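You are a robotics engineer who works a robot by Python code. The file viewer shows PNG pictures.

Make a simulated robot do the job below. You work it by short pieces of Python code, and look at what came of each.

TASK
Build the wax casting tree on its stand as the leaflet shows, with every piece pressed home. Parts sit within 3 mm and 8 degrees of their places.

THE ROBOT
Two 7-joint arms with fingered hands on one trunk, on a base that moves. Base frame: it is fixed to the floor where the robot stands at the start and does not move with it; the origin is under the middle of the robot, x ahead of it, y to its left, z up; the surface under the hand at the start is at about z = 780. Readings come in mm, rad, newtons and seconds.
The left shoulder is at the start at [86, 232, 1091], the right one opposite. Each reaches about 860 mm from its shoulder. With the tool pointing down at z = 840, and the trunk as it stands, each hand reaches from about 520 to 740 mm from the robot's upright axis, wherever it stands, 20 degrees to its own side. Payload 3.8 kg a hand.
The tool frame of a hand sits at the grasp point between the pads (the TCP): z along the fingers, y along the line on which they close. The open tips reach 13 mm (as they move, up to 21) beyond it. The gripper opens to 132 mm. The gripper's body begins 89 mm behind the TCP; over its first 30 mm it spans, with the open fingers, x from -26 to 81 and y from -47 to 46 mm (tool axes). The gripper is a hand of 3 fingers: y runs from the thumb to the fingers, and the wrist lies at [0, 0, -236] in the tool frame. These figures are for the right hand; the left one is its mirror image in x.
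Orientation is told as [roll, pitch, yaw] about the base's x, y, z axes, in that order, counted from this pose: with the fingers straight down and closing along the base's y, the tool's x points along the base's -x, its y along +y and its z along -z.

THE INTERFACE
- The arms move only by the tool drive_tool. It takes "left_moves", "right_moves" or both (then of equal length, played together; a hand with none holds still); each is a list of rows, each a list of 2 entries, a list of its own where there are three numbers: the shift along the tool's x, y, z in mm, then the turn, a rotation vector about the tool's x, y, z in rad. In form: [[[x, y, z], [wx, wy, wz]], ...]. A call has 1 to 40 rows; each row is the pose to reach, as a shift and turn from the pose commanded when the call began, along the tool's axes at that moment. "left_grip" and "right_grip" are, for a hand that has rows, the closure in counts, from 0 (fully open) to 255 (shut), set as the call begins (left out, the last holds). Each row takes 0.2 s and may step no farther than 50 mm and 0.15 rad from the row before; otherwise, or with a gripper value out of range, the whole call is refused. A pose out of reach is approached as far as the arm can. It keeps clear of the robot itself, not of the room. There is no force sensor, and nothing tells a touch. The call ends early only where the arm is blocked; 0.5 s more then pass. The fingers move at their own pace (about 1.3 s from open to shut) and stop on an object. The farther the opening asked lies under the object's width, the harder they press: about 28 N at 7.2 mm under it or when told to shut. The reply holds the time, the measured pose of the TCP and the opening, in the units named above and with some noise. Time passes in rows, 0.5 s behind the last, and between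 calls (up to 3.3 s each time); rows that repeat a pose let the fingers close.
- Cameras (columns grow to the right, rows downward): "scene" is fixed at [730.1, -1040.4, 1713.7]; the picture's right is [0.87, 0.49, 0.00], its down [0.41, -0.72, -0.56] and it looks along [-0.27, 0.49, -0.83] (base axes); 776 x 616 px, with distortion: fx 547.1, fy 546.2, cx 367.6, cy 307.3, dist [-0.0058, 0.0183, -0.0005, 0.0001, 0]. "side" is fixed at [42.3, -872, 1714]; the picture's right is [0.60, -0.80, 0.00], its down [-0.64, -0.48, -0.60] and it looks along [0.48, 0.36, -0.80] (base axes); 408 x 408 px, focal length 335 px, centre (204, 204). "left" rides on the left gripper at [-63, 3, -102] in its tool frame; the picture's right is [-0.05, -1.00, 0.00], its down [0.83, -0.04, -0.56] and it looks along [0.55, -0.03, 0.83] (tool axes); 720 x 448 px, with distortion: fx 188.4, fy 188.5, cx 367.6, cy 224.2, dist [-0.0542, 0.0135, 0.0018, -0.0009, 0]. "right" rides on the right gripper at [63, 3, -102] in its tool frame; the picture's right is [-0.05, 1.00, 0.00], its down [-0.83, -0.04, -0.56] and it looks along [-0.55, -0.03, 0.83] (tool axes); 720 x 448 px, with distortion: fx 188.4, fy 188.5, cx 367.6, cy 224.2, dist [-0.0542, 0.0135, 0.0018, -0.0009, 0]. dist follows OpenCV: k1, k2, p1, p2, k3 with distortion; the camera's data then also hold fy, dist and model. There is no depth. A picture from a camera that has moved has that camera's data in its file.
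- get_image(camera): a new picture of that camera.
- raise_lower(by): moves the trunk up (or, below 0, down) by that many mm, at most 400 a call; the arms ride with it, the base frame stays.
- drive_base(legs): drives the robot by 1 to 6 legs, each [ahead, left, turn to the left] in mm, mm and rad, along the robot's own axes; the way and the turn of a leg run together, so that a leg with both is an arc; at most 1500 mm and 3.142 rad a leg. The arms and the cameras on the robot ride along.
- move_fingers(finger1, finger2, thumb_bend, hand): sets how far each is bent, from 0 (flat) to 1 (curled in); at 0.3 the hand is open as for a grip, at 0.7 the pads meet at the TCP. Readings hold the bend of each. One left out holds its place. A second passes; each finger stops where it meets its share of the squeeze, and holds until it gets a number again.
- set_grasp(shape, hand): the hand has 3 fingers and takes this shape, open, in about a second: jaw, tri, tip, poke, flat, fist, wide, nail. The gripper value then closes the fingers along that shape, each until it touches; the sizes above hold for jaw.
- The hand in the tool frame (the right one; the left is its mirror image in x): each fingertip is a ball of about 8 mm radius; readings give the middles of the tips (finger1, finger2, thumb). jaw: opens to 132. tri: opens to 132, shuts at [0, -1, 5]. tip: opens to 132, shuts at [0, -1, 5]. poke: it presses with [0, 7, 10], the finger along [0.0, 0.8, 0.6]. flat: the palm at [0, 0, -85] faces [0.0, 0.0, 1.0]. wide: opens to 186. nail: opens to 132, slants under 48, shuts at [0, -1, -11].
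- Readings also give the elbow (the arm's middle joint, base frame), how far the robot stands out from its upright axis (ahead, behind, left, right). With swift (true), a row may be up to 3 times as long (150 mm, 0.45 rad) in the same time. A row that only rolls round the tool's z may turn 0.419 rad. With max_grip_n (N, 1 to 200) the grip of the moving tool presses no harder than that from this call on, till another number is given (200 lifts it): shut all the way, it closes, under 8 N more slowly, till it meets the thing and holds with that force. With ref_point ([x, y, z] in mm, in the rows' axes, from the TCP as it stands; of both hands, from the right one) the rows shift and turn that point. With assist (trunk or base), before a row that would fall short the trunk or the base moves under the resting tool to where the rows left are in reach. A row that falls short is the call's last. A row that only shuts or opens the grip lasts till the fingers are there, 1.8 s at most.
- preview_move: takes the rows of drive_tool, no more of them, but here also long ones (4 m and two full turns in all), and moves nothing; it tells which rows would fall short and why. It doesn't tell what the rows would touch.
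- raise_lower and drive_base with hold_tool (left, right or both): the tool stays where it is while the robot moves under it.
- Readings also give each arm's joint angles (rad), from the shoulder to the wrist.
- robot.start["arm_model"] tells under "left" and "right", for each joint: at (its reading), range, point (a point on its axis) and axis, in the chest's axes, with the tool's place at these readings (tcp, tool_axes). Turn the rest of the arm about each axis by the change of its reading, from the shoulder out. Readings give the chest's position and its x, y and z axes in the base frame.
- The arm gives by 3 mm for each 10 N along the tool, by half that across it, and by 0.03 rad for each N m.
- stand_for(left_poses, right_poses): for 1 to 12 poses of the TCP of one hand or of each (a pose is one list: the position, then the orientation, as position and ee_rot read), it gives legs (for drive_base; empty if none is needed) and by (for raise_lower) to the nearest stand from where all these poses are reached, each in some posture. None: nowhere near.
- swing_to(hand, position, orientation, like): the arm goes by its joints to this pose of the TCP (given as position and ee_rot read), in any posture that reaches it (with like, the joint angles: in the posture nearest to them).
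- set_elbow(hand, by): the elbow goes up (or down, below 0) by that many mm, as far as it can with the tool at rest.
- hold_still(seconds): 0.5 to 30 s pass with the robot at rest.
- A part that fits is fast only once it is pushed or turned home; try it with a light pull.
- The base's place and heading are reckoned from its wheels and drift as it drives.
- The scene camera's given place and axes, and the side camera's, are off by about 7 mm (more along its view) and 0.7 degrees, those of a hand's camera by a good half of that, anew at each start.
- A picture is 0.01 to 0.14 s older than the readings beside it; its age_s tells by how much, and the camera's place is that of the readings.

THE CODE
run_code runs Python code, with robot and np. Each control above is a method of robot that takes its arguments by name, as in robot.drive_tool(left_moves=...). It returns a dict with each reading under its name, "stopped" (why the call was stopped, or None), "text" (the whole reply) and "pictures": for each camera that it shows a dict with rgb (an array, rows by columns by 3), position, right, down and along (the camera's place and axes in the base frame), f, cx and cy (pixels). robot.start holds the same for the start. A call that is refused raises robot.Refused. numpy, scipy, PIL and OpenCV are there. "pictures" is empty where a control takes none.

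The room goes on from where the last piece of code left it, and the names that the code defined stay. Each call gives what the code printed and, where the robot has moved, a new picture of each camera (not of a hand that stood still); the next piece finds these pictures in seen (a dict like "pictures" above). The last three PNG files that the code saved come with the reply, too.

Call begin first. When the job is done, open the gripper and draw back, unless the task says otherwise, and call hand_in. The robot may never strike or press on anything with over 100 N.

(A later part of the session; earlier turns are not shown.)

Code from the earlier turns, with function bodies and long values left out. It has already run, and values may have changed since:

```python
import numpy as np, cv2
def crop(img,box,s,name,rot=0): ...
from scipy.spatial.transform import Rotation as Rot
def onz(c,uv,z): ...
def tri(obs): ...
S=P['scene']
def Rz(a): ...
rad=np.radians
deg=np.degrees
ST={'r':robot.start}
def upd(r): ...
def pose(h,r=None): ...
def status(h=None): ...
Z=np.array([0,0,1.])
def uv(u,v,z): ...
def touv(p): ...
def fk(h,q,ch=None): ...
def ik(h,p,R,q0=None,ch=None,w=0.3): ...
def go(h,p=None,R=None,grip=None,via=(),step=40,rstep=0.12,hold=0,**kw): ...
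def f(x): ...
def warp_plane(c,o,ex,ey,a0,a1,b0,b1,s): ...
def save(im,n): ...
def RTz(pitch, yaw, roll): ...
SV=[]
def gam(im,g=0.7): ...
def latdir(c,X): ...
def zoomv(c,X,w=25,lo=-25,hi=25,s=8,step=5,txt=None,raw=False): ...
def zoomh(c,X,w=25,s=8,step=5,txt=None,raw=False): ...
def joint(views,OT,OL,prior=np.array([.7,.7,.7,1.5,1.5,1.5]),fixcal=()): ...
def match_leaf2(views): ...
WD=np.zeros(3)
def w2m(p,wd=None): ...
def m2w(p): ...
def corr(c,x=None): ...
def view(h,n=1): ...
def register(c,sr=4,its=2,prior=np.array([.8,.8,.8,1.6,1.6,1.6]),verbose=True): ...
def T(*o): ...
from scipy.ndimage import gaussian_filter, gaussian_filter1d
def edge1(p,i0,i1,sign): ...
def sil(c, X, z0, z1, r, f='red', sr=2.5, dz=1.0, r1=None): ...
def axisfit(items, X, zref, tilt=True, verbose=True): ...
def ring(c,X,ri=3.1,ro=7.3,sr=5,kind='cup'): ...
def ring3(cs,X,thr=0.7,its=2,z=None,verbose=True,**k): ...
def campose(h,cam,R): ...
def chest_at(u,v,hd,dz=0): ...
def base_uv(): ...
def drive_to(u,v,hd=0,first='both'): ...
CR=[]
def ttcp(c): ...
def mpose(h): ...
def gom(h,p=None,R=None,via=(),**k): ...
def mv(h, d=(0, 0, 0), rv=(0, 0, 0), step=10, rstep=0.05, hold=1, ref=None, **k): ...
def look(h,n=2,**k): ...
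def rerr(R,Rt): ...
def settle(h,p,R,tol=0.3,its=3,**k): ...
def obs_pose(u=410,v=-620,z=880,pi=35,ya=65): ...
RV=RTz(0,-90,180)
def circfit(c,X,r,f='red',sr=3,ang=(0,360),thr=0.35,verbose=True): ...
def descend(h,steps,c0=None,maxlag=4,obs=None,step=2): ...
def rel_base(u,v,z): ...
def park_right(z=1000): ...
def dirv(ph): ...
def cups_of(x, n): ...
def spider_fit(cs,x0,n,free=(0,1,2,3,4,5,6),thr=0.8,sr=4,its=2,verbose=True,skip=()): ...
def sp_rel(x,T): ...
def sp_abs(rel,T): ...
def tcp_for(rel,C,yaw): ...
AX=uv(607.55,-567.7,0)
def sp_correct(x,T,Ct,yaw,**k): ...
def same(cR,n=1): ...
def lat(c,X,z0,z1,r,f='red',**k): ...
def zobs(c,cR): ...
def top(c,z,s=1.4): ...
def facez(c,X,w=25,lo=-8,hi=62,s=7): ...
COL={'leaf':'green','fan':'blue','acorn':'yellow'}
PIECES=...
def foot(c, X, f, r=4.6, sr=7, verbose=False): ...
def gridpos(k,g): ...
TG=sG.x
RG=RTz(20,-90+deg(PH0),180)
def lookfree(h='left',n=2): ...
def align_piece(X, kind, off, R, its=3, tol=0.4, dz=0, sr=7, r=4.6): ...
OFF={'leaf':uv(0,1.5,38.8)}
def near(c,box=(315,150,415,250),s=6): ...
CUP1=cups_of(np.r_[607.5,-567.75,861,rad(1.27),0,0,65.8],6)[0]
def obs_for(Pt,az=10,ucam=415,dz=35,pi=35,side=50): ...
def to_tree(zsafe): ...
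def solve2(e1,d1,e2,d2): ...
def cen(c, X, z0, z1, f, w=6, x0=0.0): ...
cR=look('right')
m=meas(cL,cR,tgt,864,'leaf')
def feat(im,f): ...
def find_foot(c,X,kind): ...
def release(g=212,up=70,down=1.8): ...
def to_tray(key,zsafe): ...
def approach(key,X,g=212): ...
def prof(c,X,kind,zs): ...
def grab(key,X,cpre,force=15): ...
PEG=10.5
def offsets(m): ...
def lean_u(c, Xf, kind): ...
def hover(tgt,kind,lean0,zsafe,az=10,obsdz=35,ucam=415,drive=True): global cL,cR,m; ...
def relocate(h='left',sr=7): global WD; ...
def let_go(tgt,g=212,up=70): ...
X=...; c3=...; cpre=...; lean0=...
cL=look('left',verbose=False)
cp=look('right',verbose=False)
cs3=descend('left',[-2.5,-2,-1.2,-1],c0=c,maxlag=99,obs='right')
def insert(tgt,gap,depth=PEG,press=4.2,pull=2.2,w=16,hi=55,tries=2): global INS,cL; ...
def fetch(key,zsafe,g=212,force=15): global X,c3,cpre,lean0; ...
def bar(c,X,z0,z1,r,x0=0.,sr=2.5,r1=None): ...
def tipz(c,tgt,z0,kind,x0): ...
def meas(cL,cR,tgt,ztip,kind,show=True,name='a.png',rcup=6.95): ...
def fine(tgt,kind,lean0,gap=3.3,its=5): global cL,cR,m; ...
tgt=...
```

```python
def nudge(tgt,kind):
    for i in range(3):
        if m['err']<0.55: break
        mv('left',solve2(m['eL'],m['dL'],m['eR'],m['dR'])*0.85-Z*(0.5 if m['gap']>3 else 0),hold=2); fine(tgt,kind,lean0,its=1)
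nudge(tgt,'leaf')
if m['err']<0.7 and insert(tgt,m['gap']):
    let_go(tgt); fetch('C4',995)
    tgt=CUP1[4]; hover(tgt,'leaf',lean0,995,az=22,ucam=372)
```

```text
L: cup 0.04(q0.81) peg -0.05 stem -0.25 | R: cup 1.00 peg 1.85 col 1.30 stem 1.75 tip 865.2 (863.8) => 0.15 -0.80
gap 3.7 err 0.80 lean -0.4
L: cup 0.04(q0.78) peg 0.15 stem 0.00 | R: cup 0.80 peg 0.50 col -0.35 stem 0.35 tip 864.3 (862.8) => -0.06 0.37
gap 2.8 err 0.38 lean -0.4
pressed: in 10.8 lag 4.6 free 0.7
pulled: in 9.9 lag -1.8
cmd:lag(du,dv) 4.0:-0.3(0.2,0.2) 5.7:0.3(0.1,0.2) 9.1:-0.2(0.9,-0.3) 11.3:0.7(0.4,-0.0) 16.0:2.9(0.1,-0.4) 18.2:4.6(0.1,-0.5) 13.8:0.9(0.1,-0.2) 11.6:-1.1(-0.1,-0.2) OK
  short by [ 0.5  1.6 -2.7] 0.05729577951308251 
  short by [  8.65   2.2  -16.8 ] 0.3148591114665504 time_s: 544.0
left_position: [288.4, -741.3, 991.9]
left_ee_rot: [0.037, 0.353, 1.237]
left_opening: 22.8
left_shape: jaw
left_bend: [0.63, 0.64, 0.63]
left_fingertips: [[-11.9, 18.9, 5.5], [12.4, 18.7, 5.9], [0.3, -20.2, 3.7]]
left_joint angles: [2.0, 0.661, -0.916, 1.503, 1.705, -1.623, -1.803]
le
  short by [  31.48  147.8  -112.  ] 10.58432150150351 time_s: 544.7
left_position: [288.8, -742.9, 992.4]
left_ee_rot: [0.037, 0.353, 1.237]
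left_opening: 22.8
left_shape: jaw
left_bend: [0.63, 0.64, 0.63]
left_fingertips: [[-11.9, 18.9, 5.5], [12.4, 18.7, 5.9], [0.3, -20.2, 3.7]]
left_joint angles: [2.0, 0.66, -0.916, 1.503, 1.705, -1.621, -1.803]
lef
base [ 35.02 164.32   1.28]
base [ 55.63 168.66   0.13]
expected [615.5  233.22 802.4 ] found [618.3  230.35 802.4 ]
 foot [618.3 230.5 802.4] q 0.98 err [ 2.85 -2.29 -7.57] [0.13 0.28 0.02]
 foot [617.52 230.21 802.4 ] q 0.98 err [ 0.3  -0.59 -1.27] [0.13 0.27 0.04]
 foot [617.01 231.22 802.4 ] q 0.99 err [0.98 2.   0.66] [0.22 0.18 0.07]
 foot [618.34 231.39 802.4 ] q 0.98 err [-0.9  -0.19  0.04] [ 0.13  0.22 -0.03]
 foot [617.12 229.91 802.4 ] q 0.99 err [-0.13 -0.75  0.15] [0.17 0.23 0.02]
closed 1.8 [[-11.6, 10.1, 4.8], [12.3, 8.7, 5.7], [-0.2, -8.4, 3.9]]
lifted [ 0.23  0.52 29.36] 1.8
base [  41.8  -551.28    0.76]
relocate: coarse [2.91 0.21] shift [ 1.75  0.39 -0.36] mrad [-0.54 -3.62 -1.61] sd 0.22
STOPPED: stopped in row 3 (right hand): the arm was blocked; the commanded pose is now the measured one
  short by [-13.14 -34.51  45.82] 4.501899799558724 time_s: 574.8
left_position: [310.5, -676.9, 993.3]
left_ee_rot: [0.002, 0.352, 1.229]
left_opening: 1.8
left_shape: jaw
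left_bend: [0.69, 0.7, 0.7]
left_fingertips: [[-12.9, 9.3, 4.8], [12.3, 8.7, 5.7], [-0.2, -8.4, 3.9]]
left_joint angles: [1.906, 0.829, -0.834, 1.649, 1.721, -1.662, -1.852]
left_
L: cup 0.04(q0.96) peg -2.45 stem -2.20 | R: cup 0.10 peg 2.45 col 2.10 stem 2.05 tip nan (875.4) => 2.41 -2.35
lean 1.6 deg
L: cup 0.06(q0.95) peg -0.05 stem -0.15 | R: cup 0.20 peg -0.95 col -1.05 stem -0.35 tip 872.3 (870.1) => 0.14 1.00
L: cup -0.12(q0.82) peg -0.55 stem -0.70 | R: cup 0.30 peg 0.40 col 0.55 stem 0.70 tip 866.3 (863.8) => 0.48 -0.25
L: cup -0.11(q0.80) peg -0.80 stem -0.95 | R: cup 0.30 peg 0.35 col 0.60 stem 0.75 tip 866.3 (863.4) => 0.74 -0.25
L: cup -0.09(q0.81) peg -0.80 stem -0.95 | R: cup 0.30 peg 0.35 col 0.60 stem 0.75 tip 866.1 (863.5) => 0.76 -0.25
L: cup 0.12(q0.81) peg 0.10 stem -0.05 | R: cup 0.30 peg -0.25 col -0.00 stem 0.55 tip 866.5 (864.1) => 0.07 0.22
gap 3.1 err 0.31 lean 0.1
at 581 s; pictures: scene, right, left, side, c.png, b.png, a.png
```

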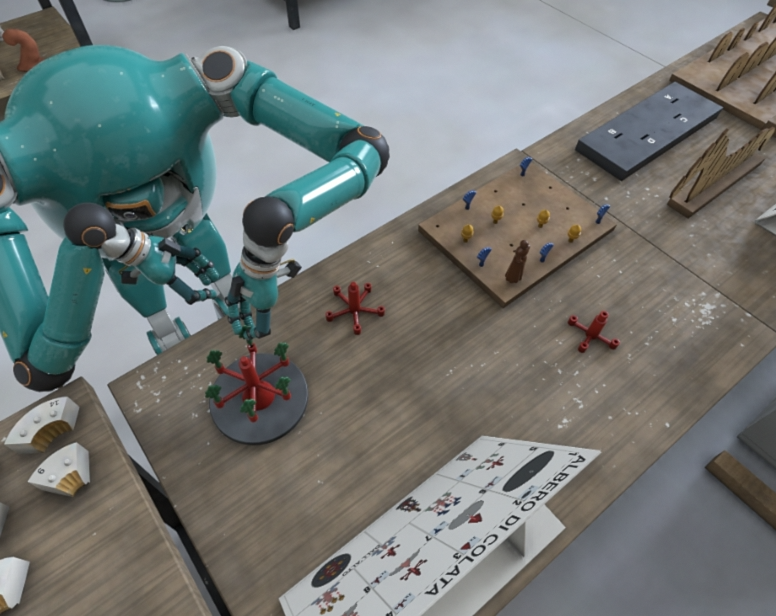

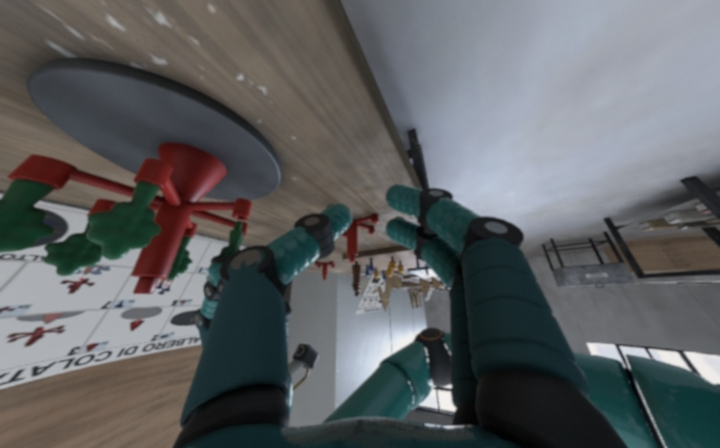

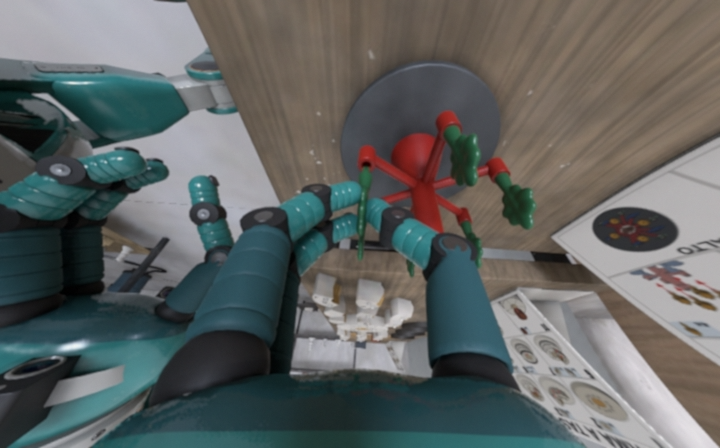

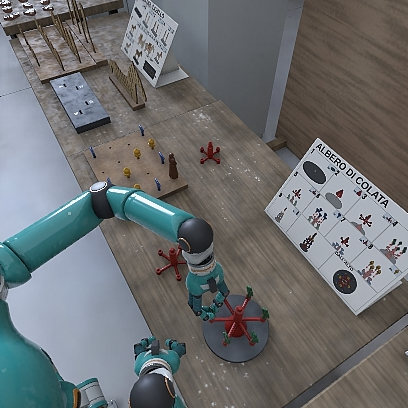

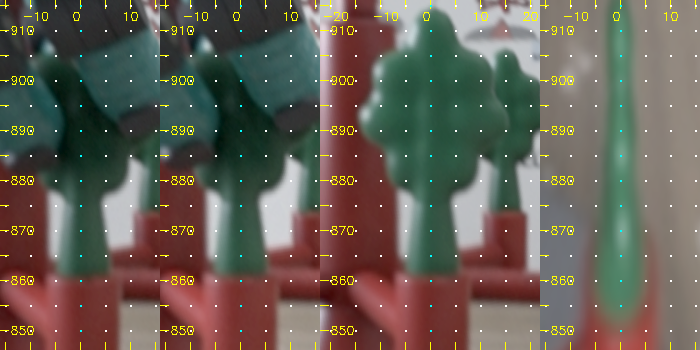

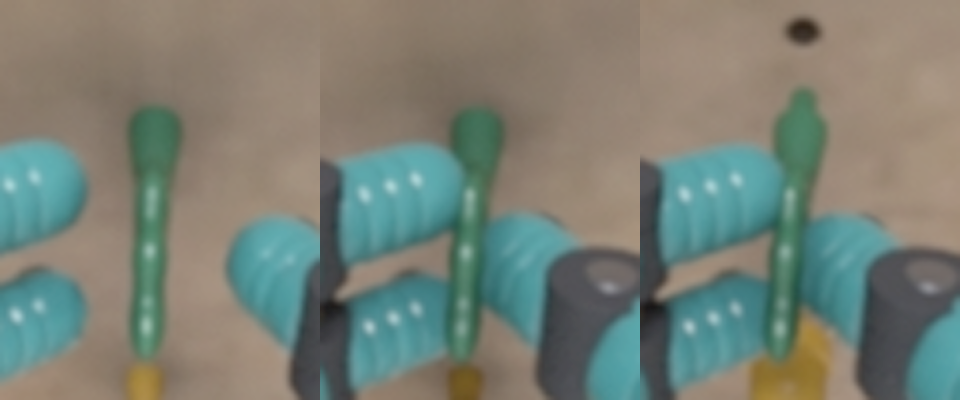

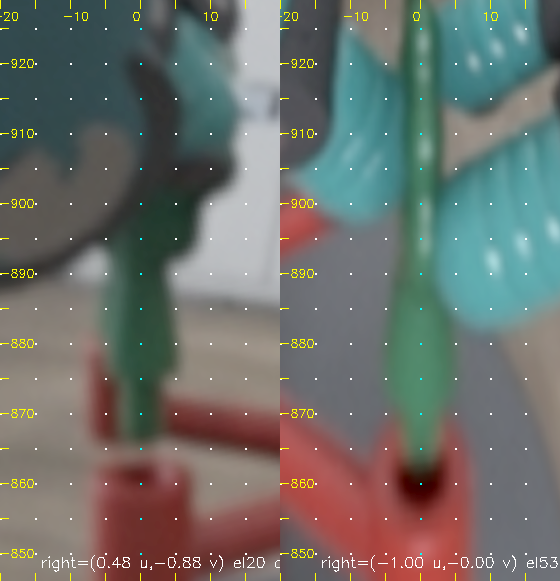

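```python
status(); r=ST['r']
p,R,pt=fk('right',r['right_joint angles']); print('shoulder',touv(w2m(pt[1])),'elbow',touv(w2m(pt[3])),'wrist',touv(w2m(pt[5])),'tcp',touv(w2m(p)), 'base',base_uv())
print('neighbour table corner',touv(onz(S,(82,378),780)),touv(onz(S,(0,411),780)))
S2=seen['scene']
a=np.hstack([cv2.resize(k['rgb'][300:616,0:260],None,fx=2,fy=2,interpolation=cv2.INTER_CUBIC) for k in (S,S2)])
dif=cv2.resize(np.clip(np.abs(S2['rgb'].astype(int)-S['rgb'])*3,0,255).astype(np.uint8)[300:616,0:260],None,fx=2,fy=2)
save(np.hstack([a,dif]),'a.png')
```

```text
left [ 309.2 -679.8  913. ] rot deg [ 1.72 19.88 71.1 ] open 2.0 q [ 1.76  0.81 -0.88  1.7   1.62 -1.57 -1.87] elb [ 315.9 -321.4 1042.6]
right [ 175.7 -634.7  894.4] rot deg [  0.23 -34.32  46.64] open 21.9 q [ 1.19  0.47 -0.41  2.46  1.05 -1.95 -1.2 ] elb [  27.5 -911.3  854. ]
t 581.1 base [-168.9, -512.9, -0.352] chest [-130.2, -525.4, 1071.8] trunk [-372.0, 109.0] out [563.0, 280.0, 417.0, 383.0]
shoulder [ 126.99 -786.36 1065.08] elbow [ 365.73 -851.37  856.19] wrist [ 358.39 -663.96 1089.1 ] tcp [ 408.62 -540.48  893.87] base (np.float64(43.37184159508369), np.float64(-549.8395986838049), np.float64(0.6786489356278733))
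neighbour table corner [ 380.71 -815.58  780.  ] [ 354.95 -958.62  780.  ]
at 581 s; pictures: a.png
```

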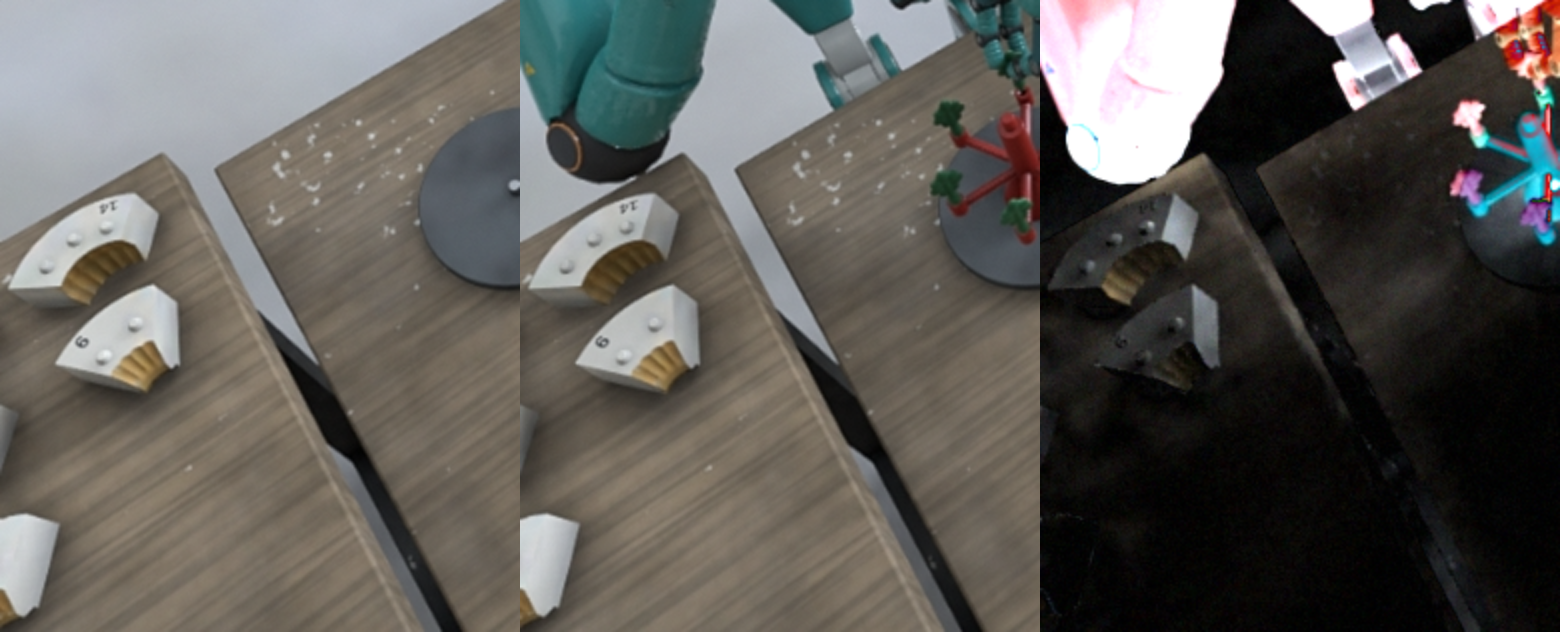

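```python
upd(robot.set_elbow(hand='right',by=180)); status('right')
_go0=go
def go(h,p=None,R=None,**k):
    r=_go0(h,p,R,**k)
    assert not r.get('stopped'),'blocked'
    if p is not None: assert np.linalg.norm(pose(h)[0]-p)<12,'fell short'
    return r
def elbow_up(h='right',zmin=1000,to=1060):
    z=ST['r'][h+'_elbow'][2]
    if z<zmin: upd(robot.set_elbow(hand=h,by=float(to-z))); print('elbow',z,'->',ST['r'][h+'_elbow'][2])
for u_,v_,z_ in[(390,-170,1000),(410,-150,1000),(420,-120,1020)]:
    print(ik('right',m2w(rel_base(u_,v_,z_)),Rz(-WD[2])@RTz(30,55,0))[::2],ik('right',m2w(rel_base(u_,v_,z_)),Rz(-WD[2])@RTz(15,55,0))[::2])
```

```text
STOPPED: stopped (right hand): the arm was blocked; the commanded pose is now the measured one
right [ 175.8 -634.3  894.5] rot deg [  0.34 -34.38  46.52] open 21.9 q [ 1.19  0.48 -0.42  2.46  1.06 -1.94 -1.19] elb [  23.7 -913.6  859.8]
t 581.9 base [-168.9, -512.9, -0.352] chest [-130.1, -525.3, 1071.9] trunk [-372.0, 109.0] out [563.0, 280.0, 417.0, 385.0]
(array([ 1.39,  1.64, -0.34,  2.42,  1.89, -1.31, -1.26]), np.float64(0.09463699888155874)) (array([ 2.03,  1.54, -1.01,  2.31,  1.97, -1.48, -1.21]), np.float64(0.20411732681210148))
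(array([ 1.62,  1.57, -0.6 ,  2.37,  1.83, -1.3 , -1.22]), np.float64(0.1390371090287541)) (array([ 2.09,  1.45, -1.09,  2.24,  1.93, -1.47, -1.19]), np.float64(0.2730870670898349))
(array([ 1.87,  1.48, -0.81,  2.32,  1.83, -1.31, -1.14]), np.float64(0.19429347567816357)) (array([ 2.18,  1.34, -1.13,  2.16,  1.94, -1.49, -1.15]), np.float64(0.355509893051587))
at 582 s; pictures: scene, side
```

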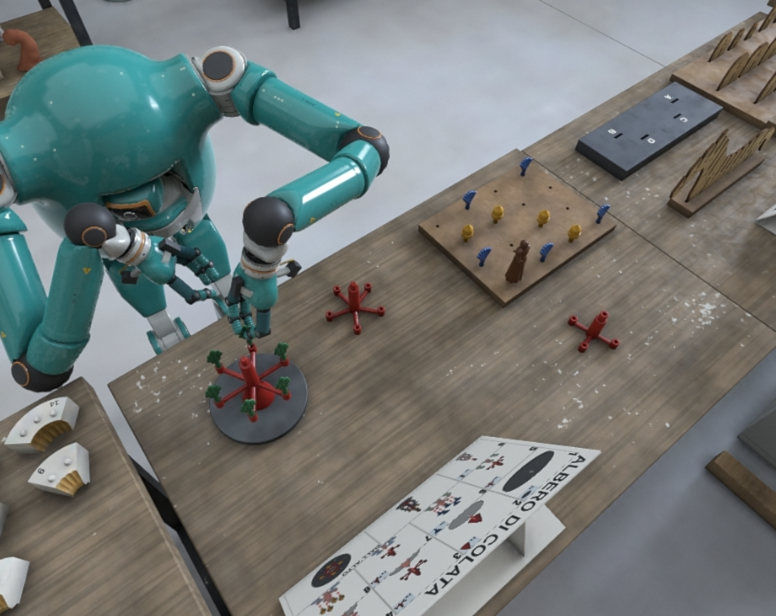

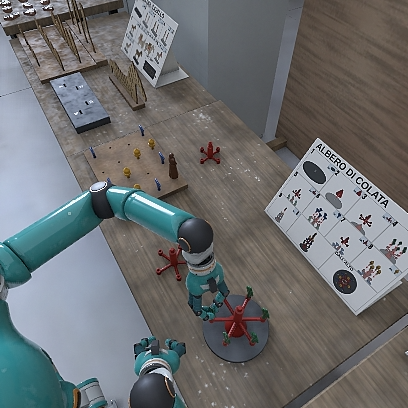

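```python
ims=[]
for c in (CR[0],CR[3],SV[3]): ims.append(gam(c['rgb']))
save(np.vstack([np.hstack(ims[:2]),np.hstack([ims[2],gam(robot.start['pictures']['left']['rgb'])])]),'a.png')
crop(seen['scene']['rgb'],(0,280,160,480),5,'b.png')
print(ST['r']['text'][:200])
```

```text
time_s: 581.9
left_position: [309.3, -679.8, 913.0]
left_ee_rot: [0.032, 0.349, 1.239]
left_opening: 2.0
left_shape: jaw
left_bend: [0.69, 0.7, 0.7]
left_fingertips: [[-12.9, 9.3, 4.8], [12.3, 8.7, 5.
at 582 s; pictures: a.png, b.png
```

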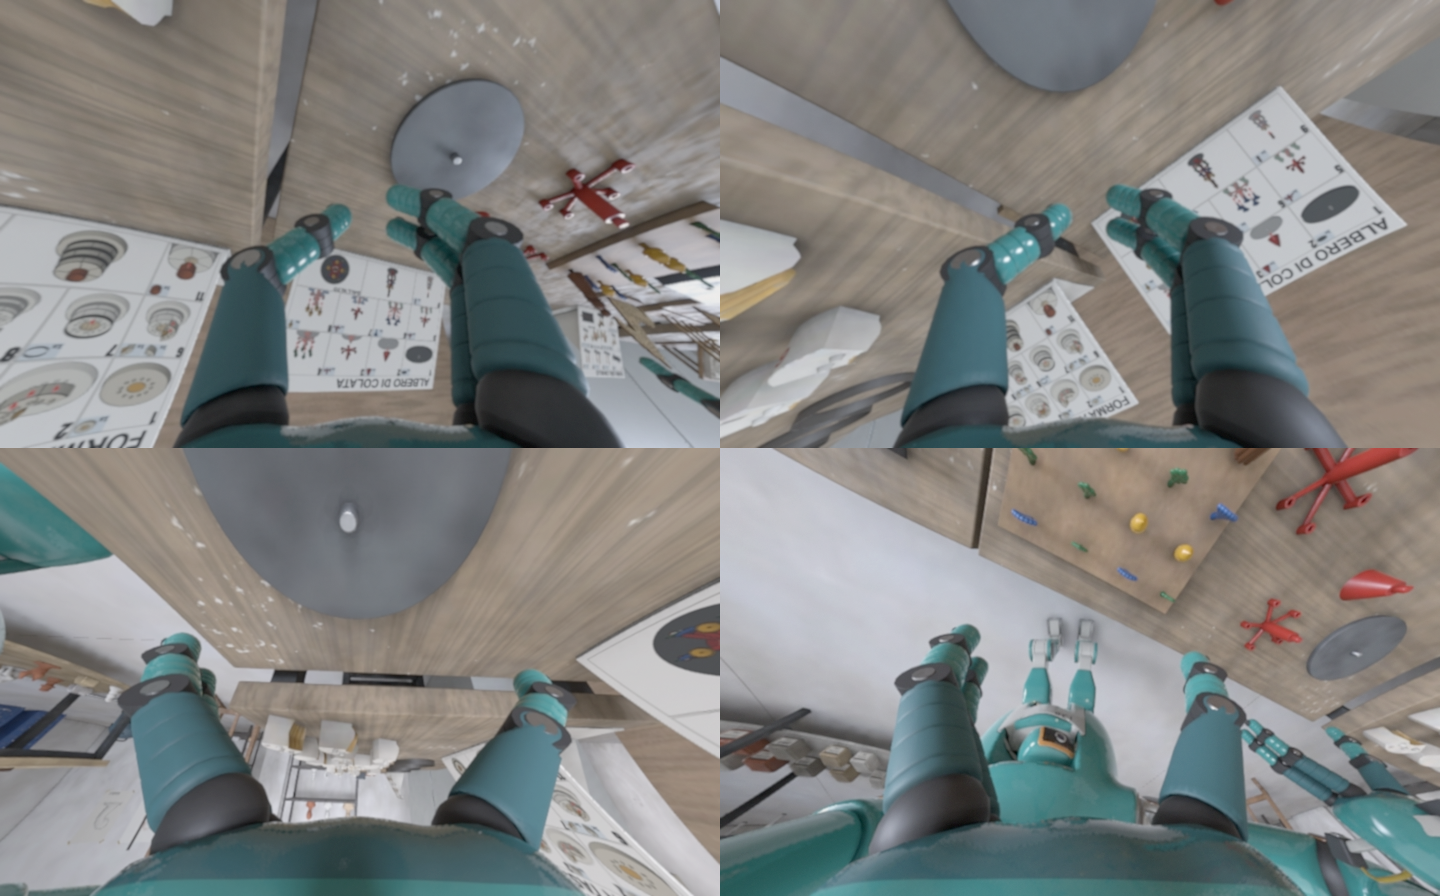

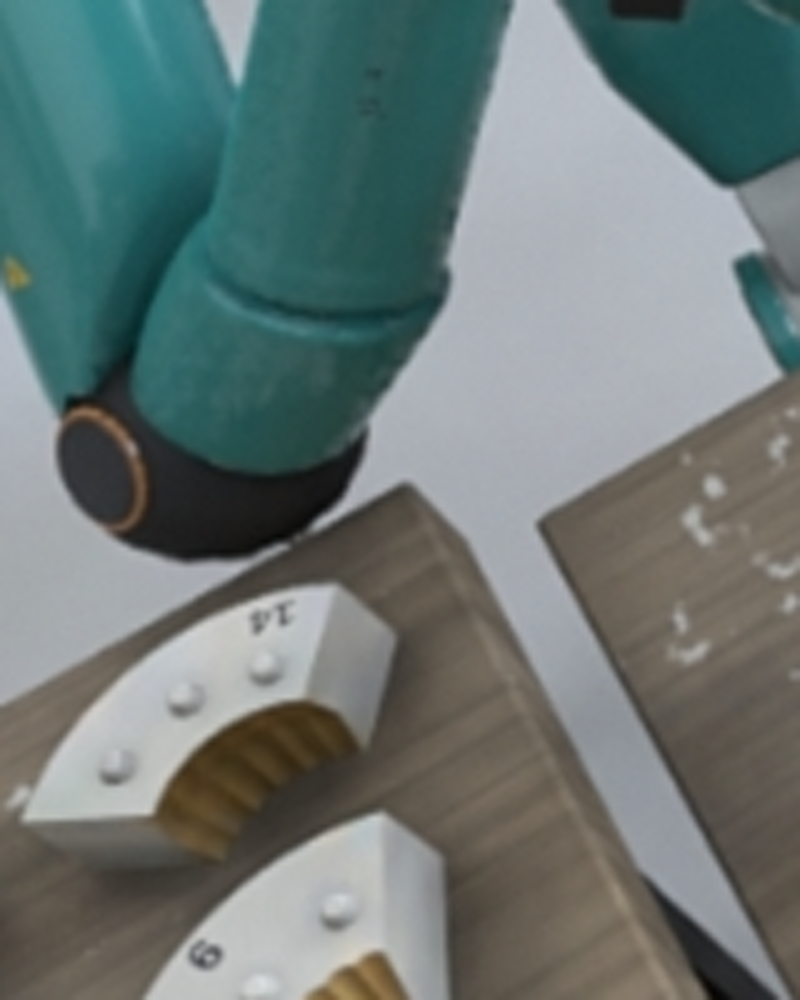

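```python
mv('left',Z*82,step=15)
upd(robot.drive_base(legs=[[-130,0,0]])); print(base_uv())
upd(robot.set_elbow(hand='right',by=200)); status('right')
p,R,pt=fk('right',ST['r']['right_joint angles']); print('elbow',touv(w2m(pt[3])))
print('neighbour corner',touv(tri([(corr(SV[3]),(235,258)),(S,(82,377))])[0]))
```

```text
(np.float64(-85.5827858326129), np.float64(-548.1179526737415), np.float64(0.9078320536802028))
right [  54.7 -588.8  892.7] rot deg [  0.34 -34.26  46.41] open 21.9 q [ 1.73  1.06 -1.06  2.49  1.24 -1.19 -0.86] elb [ -95.  -976.3 1058.7]
t 586.7 base [-289.3, -465.2, -0.348] chest [-250.2, -482.5, 1072.7] trunk [-372.0, 109.0] out [563.0, 280.0, 406.0, 478.0]
elbow [ 278.09 -959.92 1061.25]
neighbour corner [ 423.94 -805.88  839.02]
at 587 s; pictures: scene, right, left, side
```

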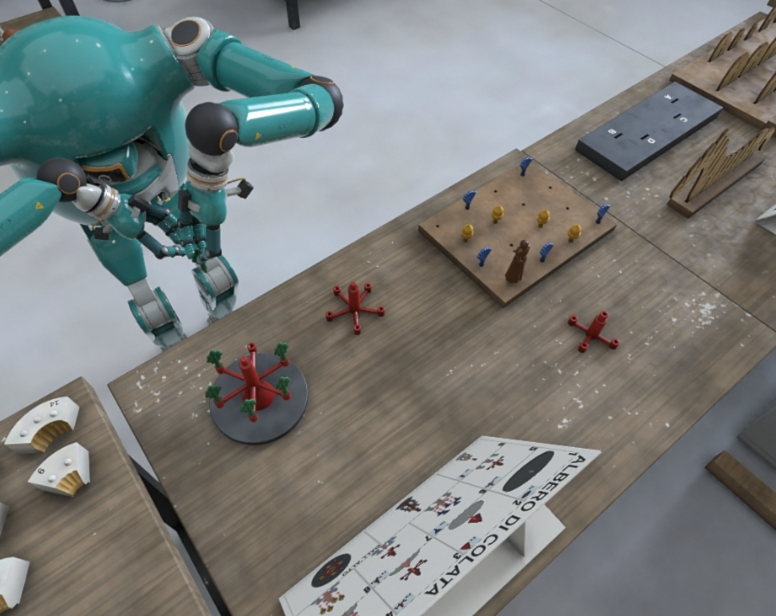

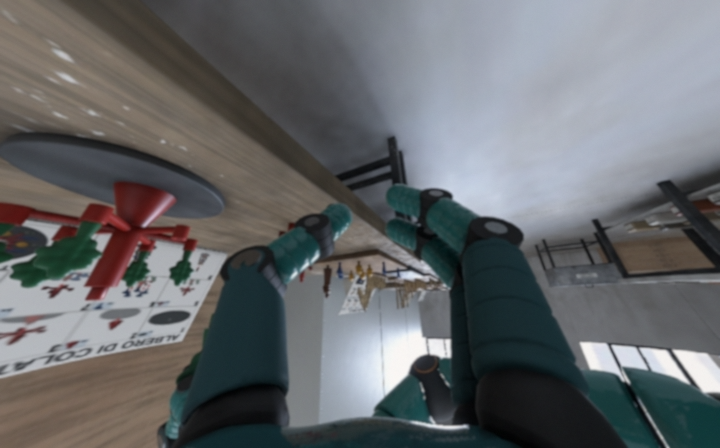

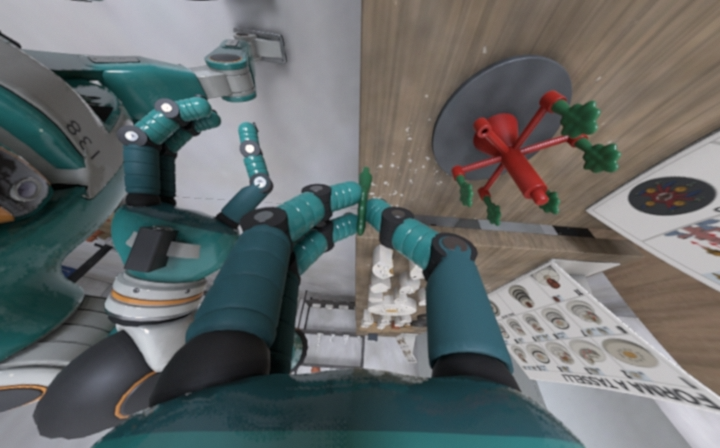

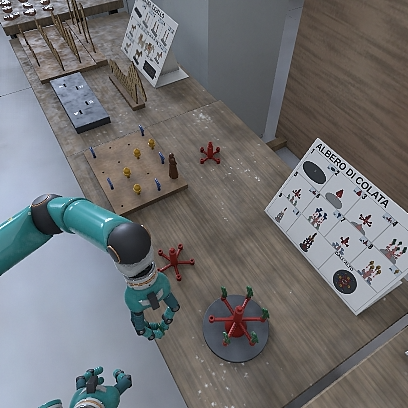

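```python
def right_to(p,R,seg=70):
    p0,R0_=mpose('right'); n=int(max(1,np.ceil(np.linalg.norm(p-p0)/seg))); rv=Rot.from_matrix(R@R0_.T).as_rotvec()
    for i in range(1,n+1):
        elbow_up('right',1030,1090)
        gom('right',p0+(p-p0)*i/n,Rot.from_rotvec(rv*i/n).as_matrix()@R0_,hold=2 if i==n else 0)
    elbow_up('right',1000,1050)
def park_right(z=1020):
    right_to(rel_base(415,-140,z),RTz(15,55,0))
LANE=10
def to_tree(zsafe,bu_t=40):
    p,R=mpose('left'); gom('left',p*[1,1,0]+Z*zsafe,RG,step=25)
    bu,bv,_=base_uv()
    if bu>35: drive_to(LANE,bv-40)
    drive_to(min(bu_t,25),-540)
def to_tray(key,zsafe):
    X=gridpos(key,TG); t=touv(X)
    p,R=mpose('left'); gom('left',p*[1,1,0]+Z*zsafe,step=25)
    park_right()
    gom('left',rel_base(540,70,zsafe),RG)
    bu=float(np.clip(t[0]-560,LANE,110)); drive_to(LANE,t[1]-70)
    if bu>35: drive_to(bu,t[1]-70)
    return X
def hover(tgt,kind,lean0,zsafe,az=10,obsdz=35,ucam=415,drive=True,bu=25):
    global cL,cR,m
    if drive: to_tree(zsafe,bu)
    hov=tgt+OFF[kind]+Z*26
    gom('left',hov*[1,1,0]+Z*zsafe,RG,step=25,hold=1); relocate()
    p,Ro=obs_for(tgt,az,ucam,obsdz); q,e,mg=ik('right',m2w(p),Rz(-WD[2])@Ro); assert e<1 and q[3]<2.44,(q,e)
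    right_to(p,Ro)
    gom('left',hov,RG,step=15,hold=2)
    cL=look('left',verbose=False); cR=look('right',verbose=False)
    zt=cL['T'][0][2]-OFF[kind][2]-PEG+0.5; m=meas(cL,cR,tgt,zt,kind)
    ln=lean_u(cL,tgt*[1,1,0]+Z*(zt+PEG),kind)-lean0; print('lean %.1f deg'%deg(ln)); assert abs(deg(ln))<9
    d=solve2(m['eL'],m['dL'],m['eR'],m['dR']); assert np.linalg.norm(d)<8
    mv('left',d+Z*(tgt[2]+7-zt),np.cross(Z,-m['eL'])*ln,ref=tgt*[1,1,0]+Z*zt-d,step=5,hold=2)
    fine(tgt,kind,lean0)
park_right(); status('right')
drive_to(-5,-540)
hover(tgt,'leaf',lean0,995,az=12,ucam=372,drive=False); status('right')
```

```text
right [  51.7 -740.3 1018.6] rot deg [  0.23 -15.36  34.03] open 21.9 q [ 2.03  1.36 -0.91  2.18  1.93 -1.59 -1.14] elb [ -166.3 -1008.8  1156.5]
t 590.0 base [-289.2, -465.2, -0.348] chest [-248.0, -482.7, 1067.4] trunk [-372.0, 109.0] out [564.0, 280.0, 405.0, 532.0]
base [  -6.85 -537.93    0.68]
relocate: coarse [-0.58 -2.1 ] shift [-0.83 -1.9   0.64] mrad [ 0.79 -0.56 -1.92] sd 0.22
  short by [0.22 1.29 2.91] 0.31358804122555134 
  short by [-1.96  0.87 -3.48] 0.3763257723899376 
L: cup 0.08(q0.95) peg -1.30 stem -1.15 | R: cup 0.10 peg 1.65 col 0.05 stem 1.65 tip 878.4 (876.6) => 1.33 -1.55
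lean 1.8 deg
L: cup 0.10(q0.84) peg -1.15 stem -1.05 | R: cup 0.20 peg -1.40 col -1.65 stem -0.50 tip 870.4 (868.6) => 1.22 1.52
L: cup 0.13(q0.74) peg 0.65 stem 0.65 | R: cup 0.20 peg -0.70 col -1.35 stem 0.00 tip 864.7 (862.8) => -0.52 0.90
L: cup 0.08(q0.77) peg -0.10 stem -0.10 | R: cup 0.20 peg -0.20 col -0.75 stem 0.70 tip 864.7 (862.8) => 0.18 0.40
L: cup -0.16(q0.77) peg -0.15 stem -0.15 | R: cup 0.40 peg -0.15 col -0.65 stem 0.75 tip 864.7 (862.8) => -0.01 0.55
L: cup 0.18(q0.80) peg 0.45 stem 0.50 | R: cup 0.10 peg 0.40 col -0.05 stem 1.30 tip 864.6 (862.7) => -0.29 -0.30
gap 2.9 err 0.46 lean -0.1
right [ 214.1 -580.2  845.4] rot deg [ -0.46 -35.01  41.54] open 21.9 q [ 1.72  0.84 -1.19  2.22  1.04 -1.17 -0.83] elb [  29.4 -957.  1021.5]
t 602.5 base [-211.3, -484.0, -0.352] chest [-169.3, -503.5, 1071.1] trunk [-369.0, 113.0] out [609.0, 280.0, 394.0, 416.0]
at 603 s; pictures: scene, right, left, side, a.png
```

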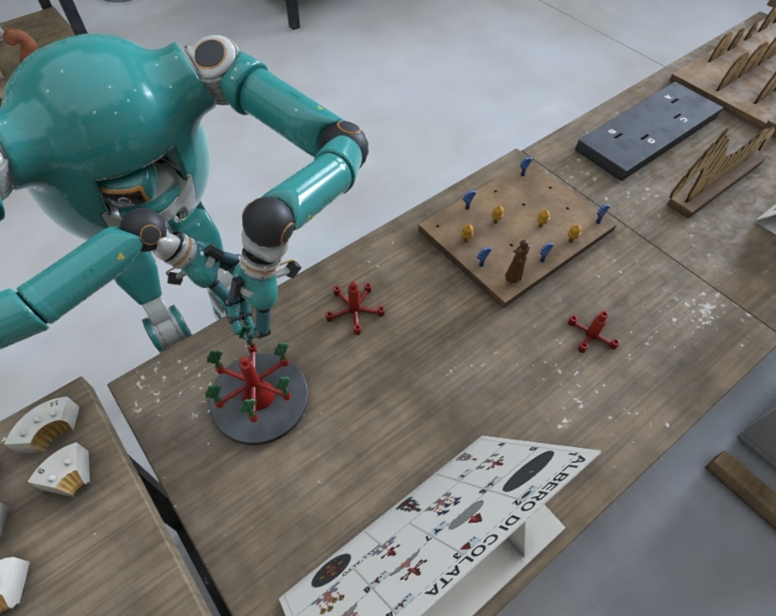

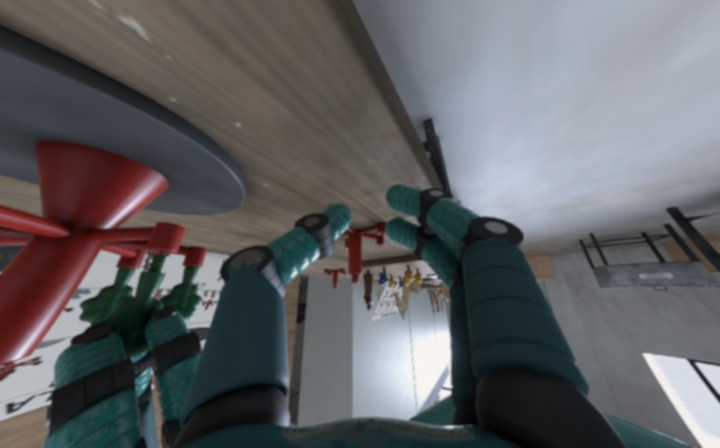

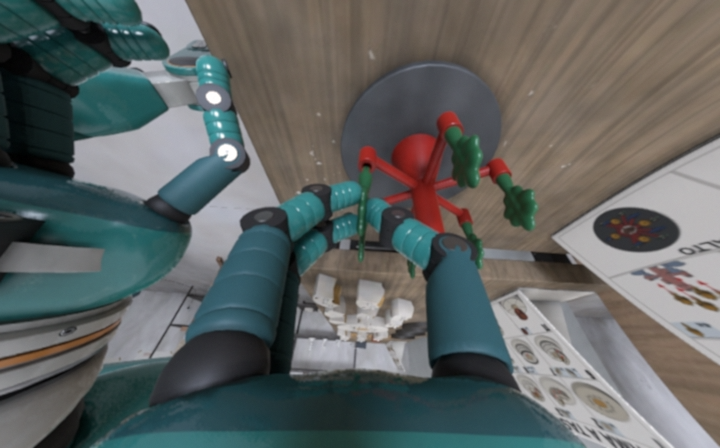

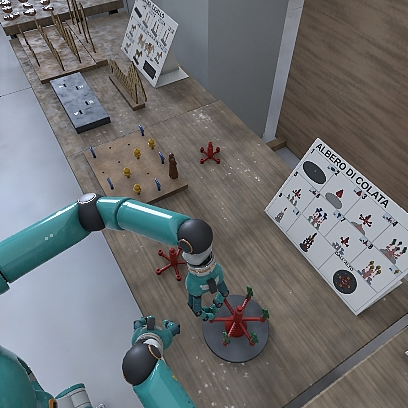

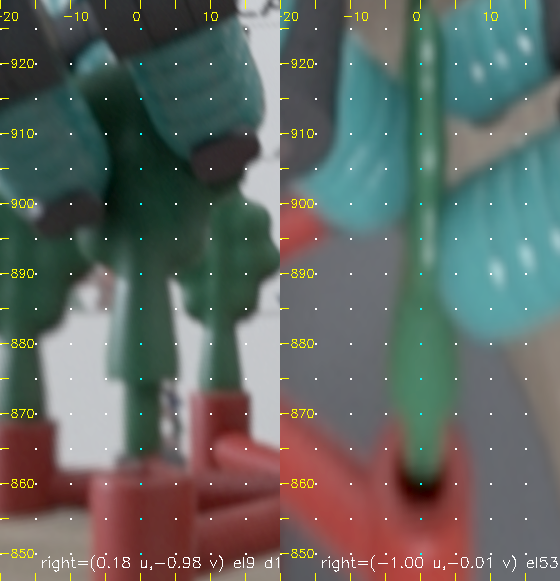

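```python
if insert(tgt,m['gap']):
    let_go(tgt); mv('left',Z*30,step=15); park_right()
    gom('left',uv(607,-625,1000),RV,hold=2); c1=look('left')
    save(zoomh(c1,AX+Z*893,95,4,step=10),'a.png')
    gom('left',uv(560,-370,960),RV,via=[(uv(580,-450,1000),RV)],hold=2); c2=look('left')
    gom('left',uv(600,-330,930),RTz(10,-30,180),hold=2); c3=look('left')
    x5=spider_fit([c2,c3],[549.1,-311.1,799,rad(-11.4),0,0,54.3],5)
```

```text
pressed: in 11.0 lag 4.7 free 0.3
pulled: in 9.9 lag -1.6
cmd:lag(du,dv) 4.1:-0.6(0.6,-0.4) 5.5:-0.2(0.7,-0.3) 8.8:-0.6(0.8,-0.1) 11.1:0.3(0.8,-0.8) 15.7:2.1(0.5,-0.7) 17.9:4.0(0.4,-0.3) 18.7:4.7(0.5,-0.2) 13.8:0.3(0.5,-0.2) 11.6:-1.3(0.6,-0.2) OK
elbow 1024.6 -> 1094.4
  short by [0.61 2.35 1.8 ] 0.23516692867019964 
  short by [-2.09 -3.3   1.1 ] 0.3199656076612619 
  short by [-1.77  7.55  0.3 ] 1.6755397978797992 
reg left 215 16 med 0.29 dx [-1.25 -0.6  -0.39  1.08  1.23  0.49] sd 0.17
reg left 248 48 med 0.32 dx [ 0.21 -0.58 -0.37  1.08  2.02  1.26] sd 0.17
reg left 210 53 med 0.29 dx [1.09 0.73 0.95 1.11 0.81 2.2 ] sd 0.12
spider [ 548.92 -311.48  797.44] yaw -11.48 tilt [-0.13  0.21] R 54.89 obs [(0, 0), (0, 1), (0, 2), (0, 3), (0, 4), (1, 0), (1, 1), (1, 2), (1, 3), (1, 4)] res 0.03 max 0.22
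at 628 s; pictures: scene, right, left, side, c.png, a.png
```

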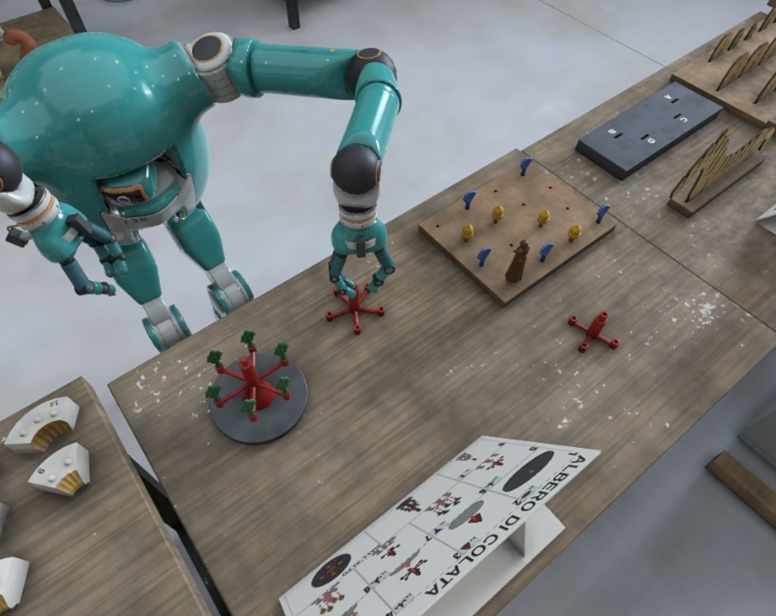

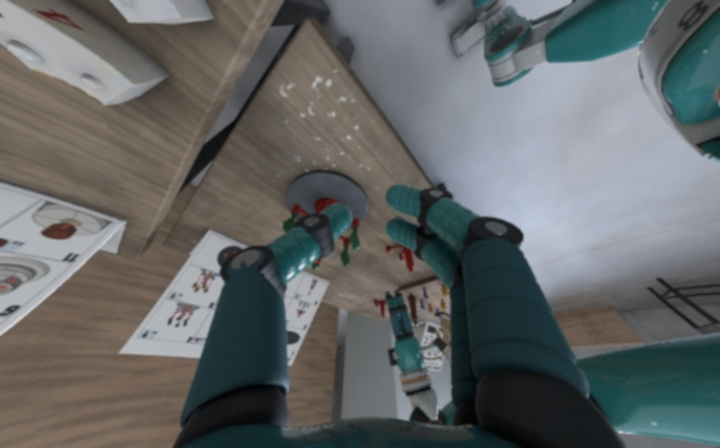

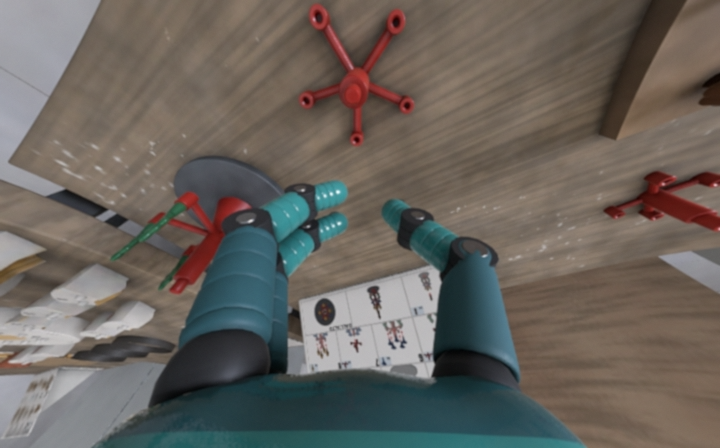

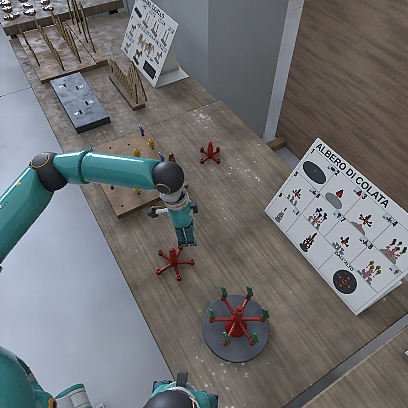

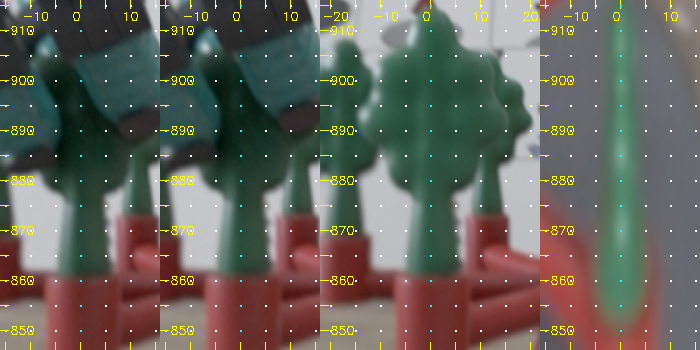

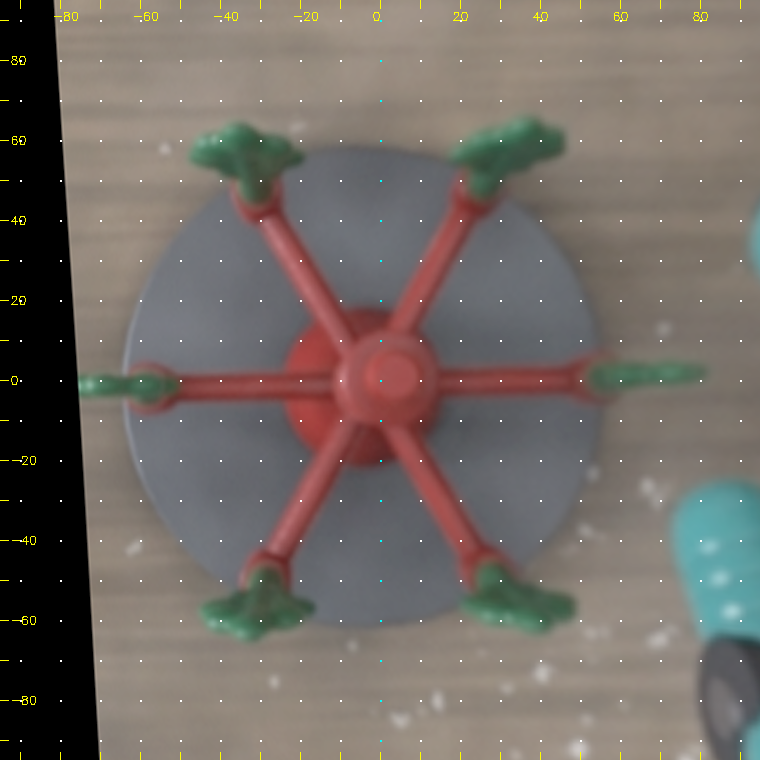

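```python
upd(robot.raise_lower(by=100)); status(); print(ST['r']['chest axes'],base_uv())
def ikm(h,p,R):
    q,e,mg=ik(h,m2w(p),Rz(-WD[2])@R); return np.round(q,2).tolist(),round(e,1),round(mg,2)
print(ikm('left',uv(551,-311,846),RTz(0,-90-12.6,180)))
for z in (980,1030,1060,1100): print(z,ikm('left',uv(607,-568,z),RV),ikm('left',uv(660,-585,z),RG))
```

```text
left [ 431.2 -502.3 1026.5] rot deg [  0.11   9.51 129.55] open 22.2 q [ 1.49  0.83 -0.84  1.21  1.37 -1.7  -1.46] elb [ 224.7 -248.  1179.7]
right [ 131.3 -761.3 1117.7] rot deg [  0.11 -14.95  34.15] open 21.9 q [ 1.57  1.14 -0.8   2.02  1.79 -1.67 -1.24] elb [ -103.4 -1002.1  1237.5]
t 629.9 base [-211.3, -484.0, -0.352] chest [-218.1, -486.5, 1176.5] trunk [-473.0, 8.0] out [643.0, 280.0, 453.0, 518.0]
[[0.9265, -0.3378, -0.1659], [0.3425, 0.9395, -0.0001], [0.1559, -0.0568, 0.9861]] (np.float64(-7.530862516433957), np.float64(-538.8699994924482), np.float64(0.5797943248153604))
([1.46, 0.87, -1.41, 1.27, 1.58, -1.32, -2.67], np.float64(0.0), np.float64(0.33))
980 ([1.88, 0.04, -1.45, 0.19, 1.78, -1.55, -2.62], np.float64(8.3), np.float64(0.16)) ([1.82, 0.14, -1.47, 0.19, 2.09, -1.33, -2.75], np.float64(24.7), np.float64(0.16))
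1030 ([1.96, 0.06, -1.47, 0.19, 1.82, -1.62, -2.62], np.float64(10.6), np.float64(0.16)) ([1.9, 0.17, -1.47, 0.19, 2.11, -1.39, -2.72], np.float64(26.2), np.float64(0.16))
1060 ([2.01, 0.08, -1.48, 0.19, 1.86, -1.65, -2.63], np.float64(13.2), np.float64(0.16)) ([1.94, 0.18, -1.47, 0.19, 2.12, -1.42, -2.71], np.float64(28.2), np.float64(0.16))
1100 ([2.07, 0.1, -1.49, 0.19, 1.88, -1.69, -2.63], np.float64(18.1), np.float64(0.16)) ([2.0, 0.2, -1.48, 0.19, 2.15, -1.46, -2.69], np.float64(32.3), np.float64(0.16))
at 630 s; pictures: scene, right, left, side
```

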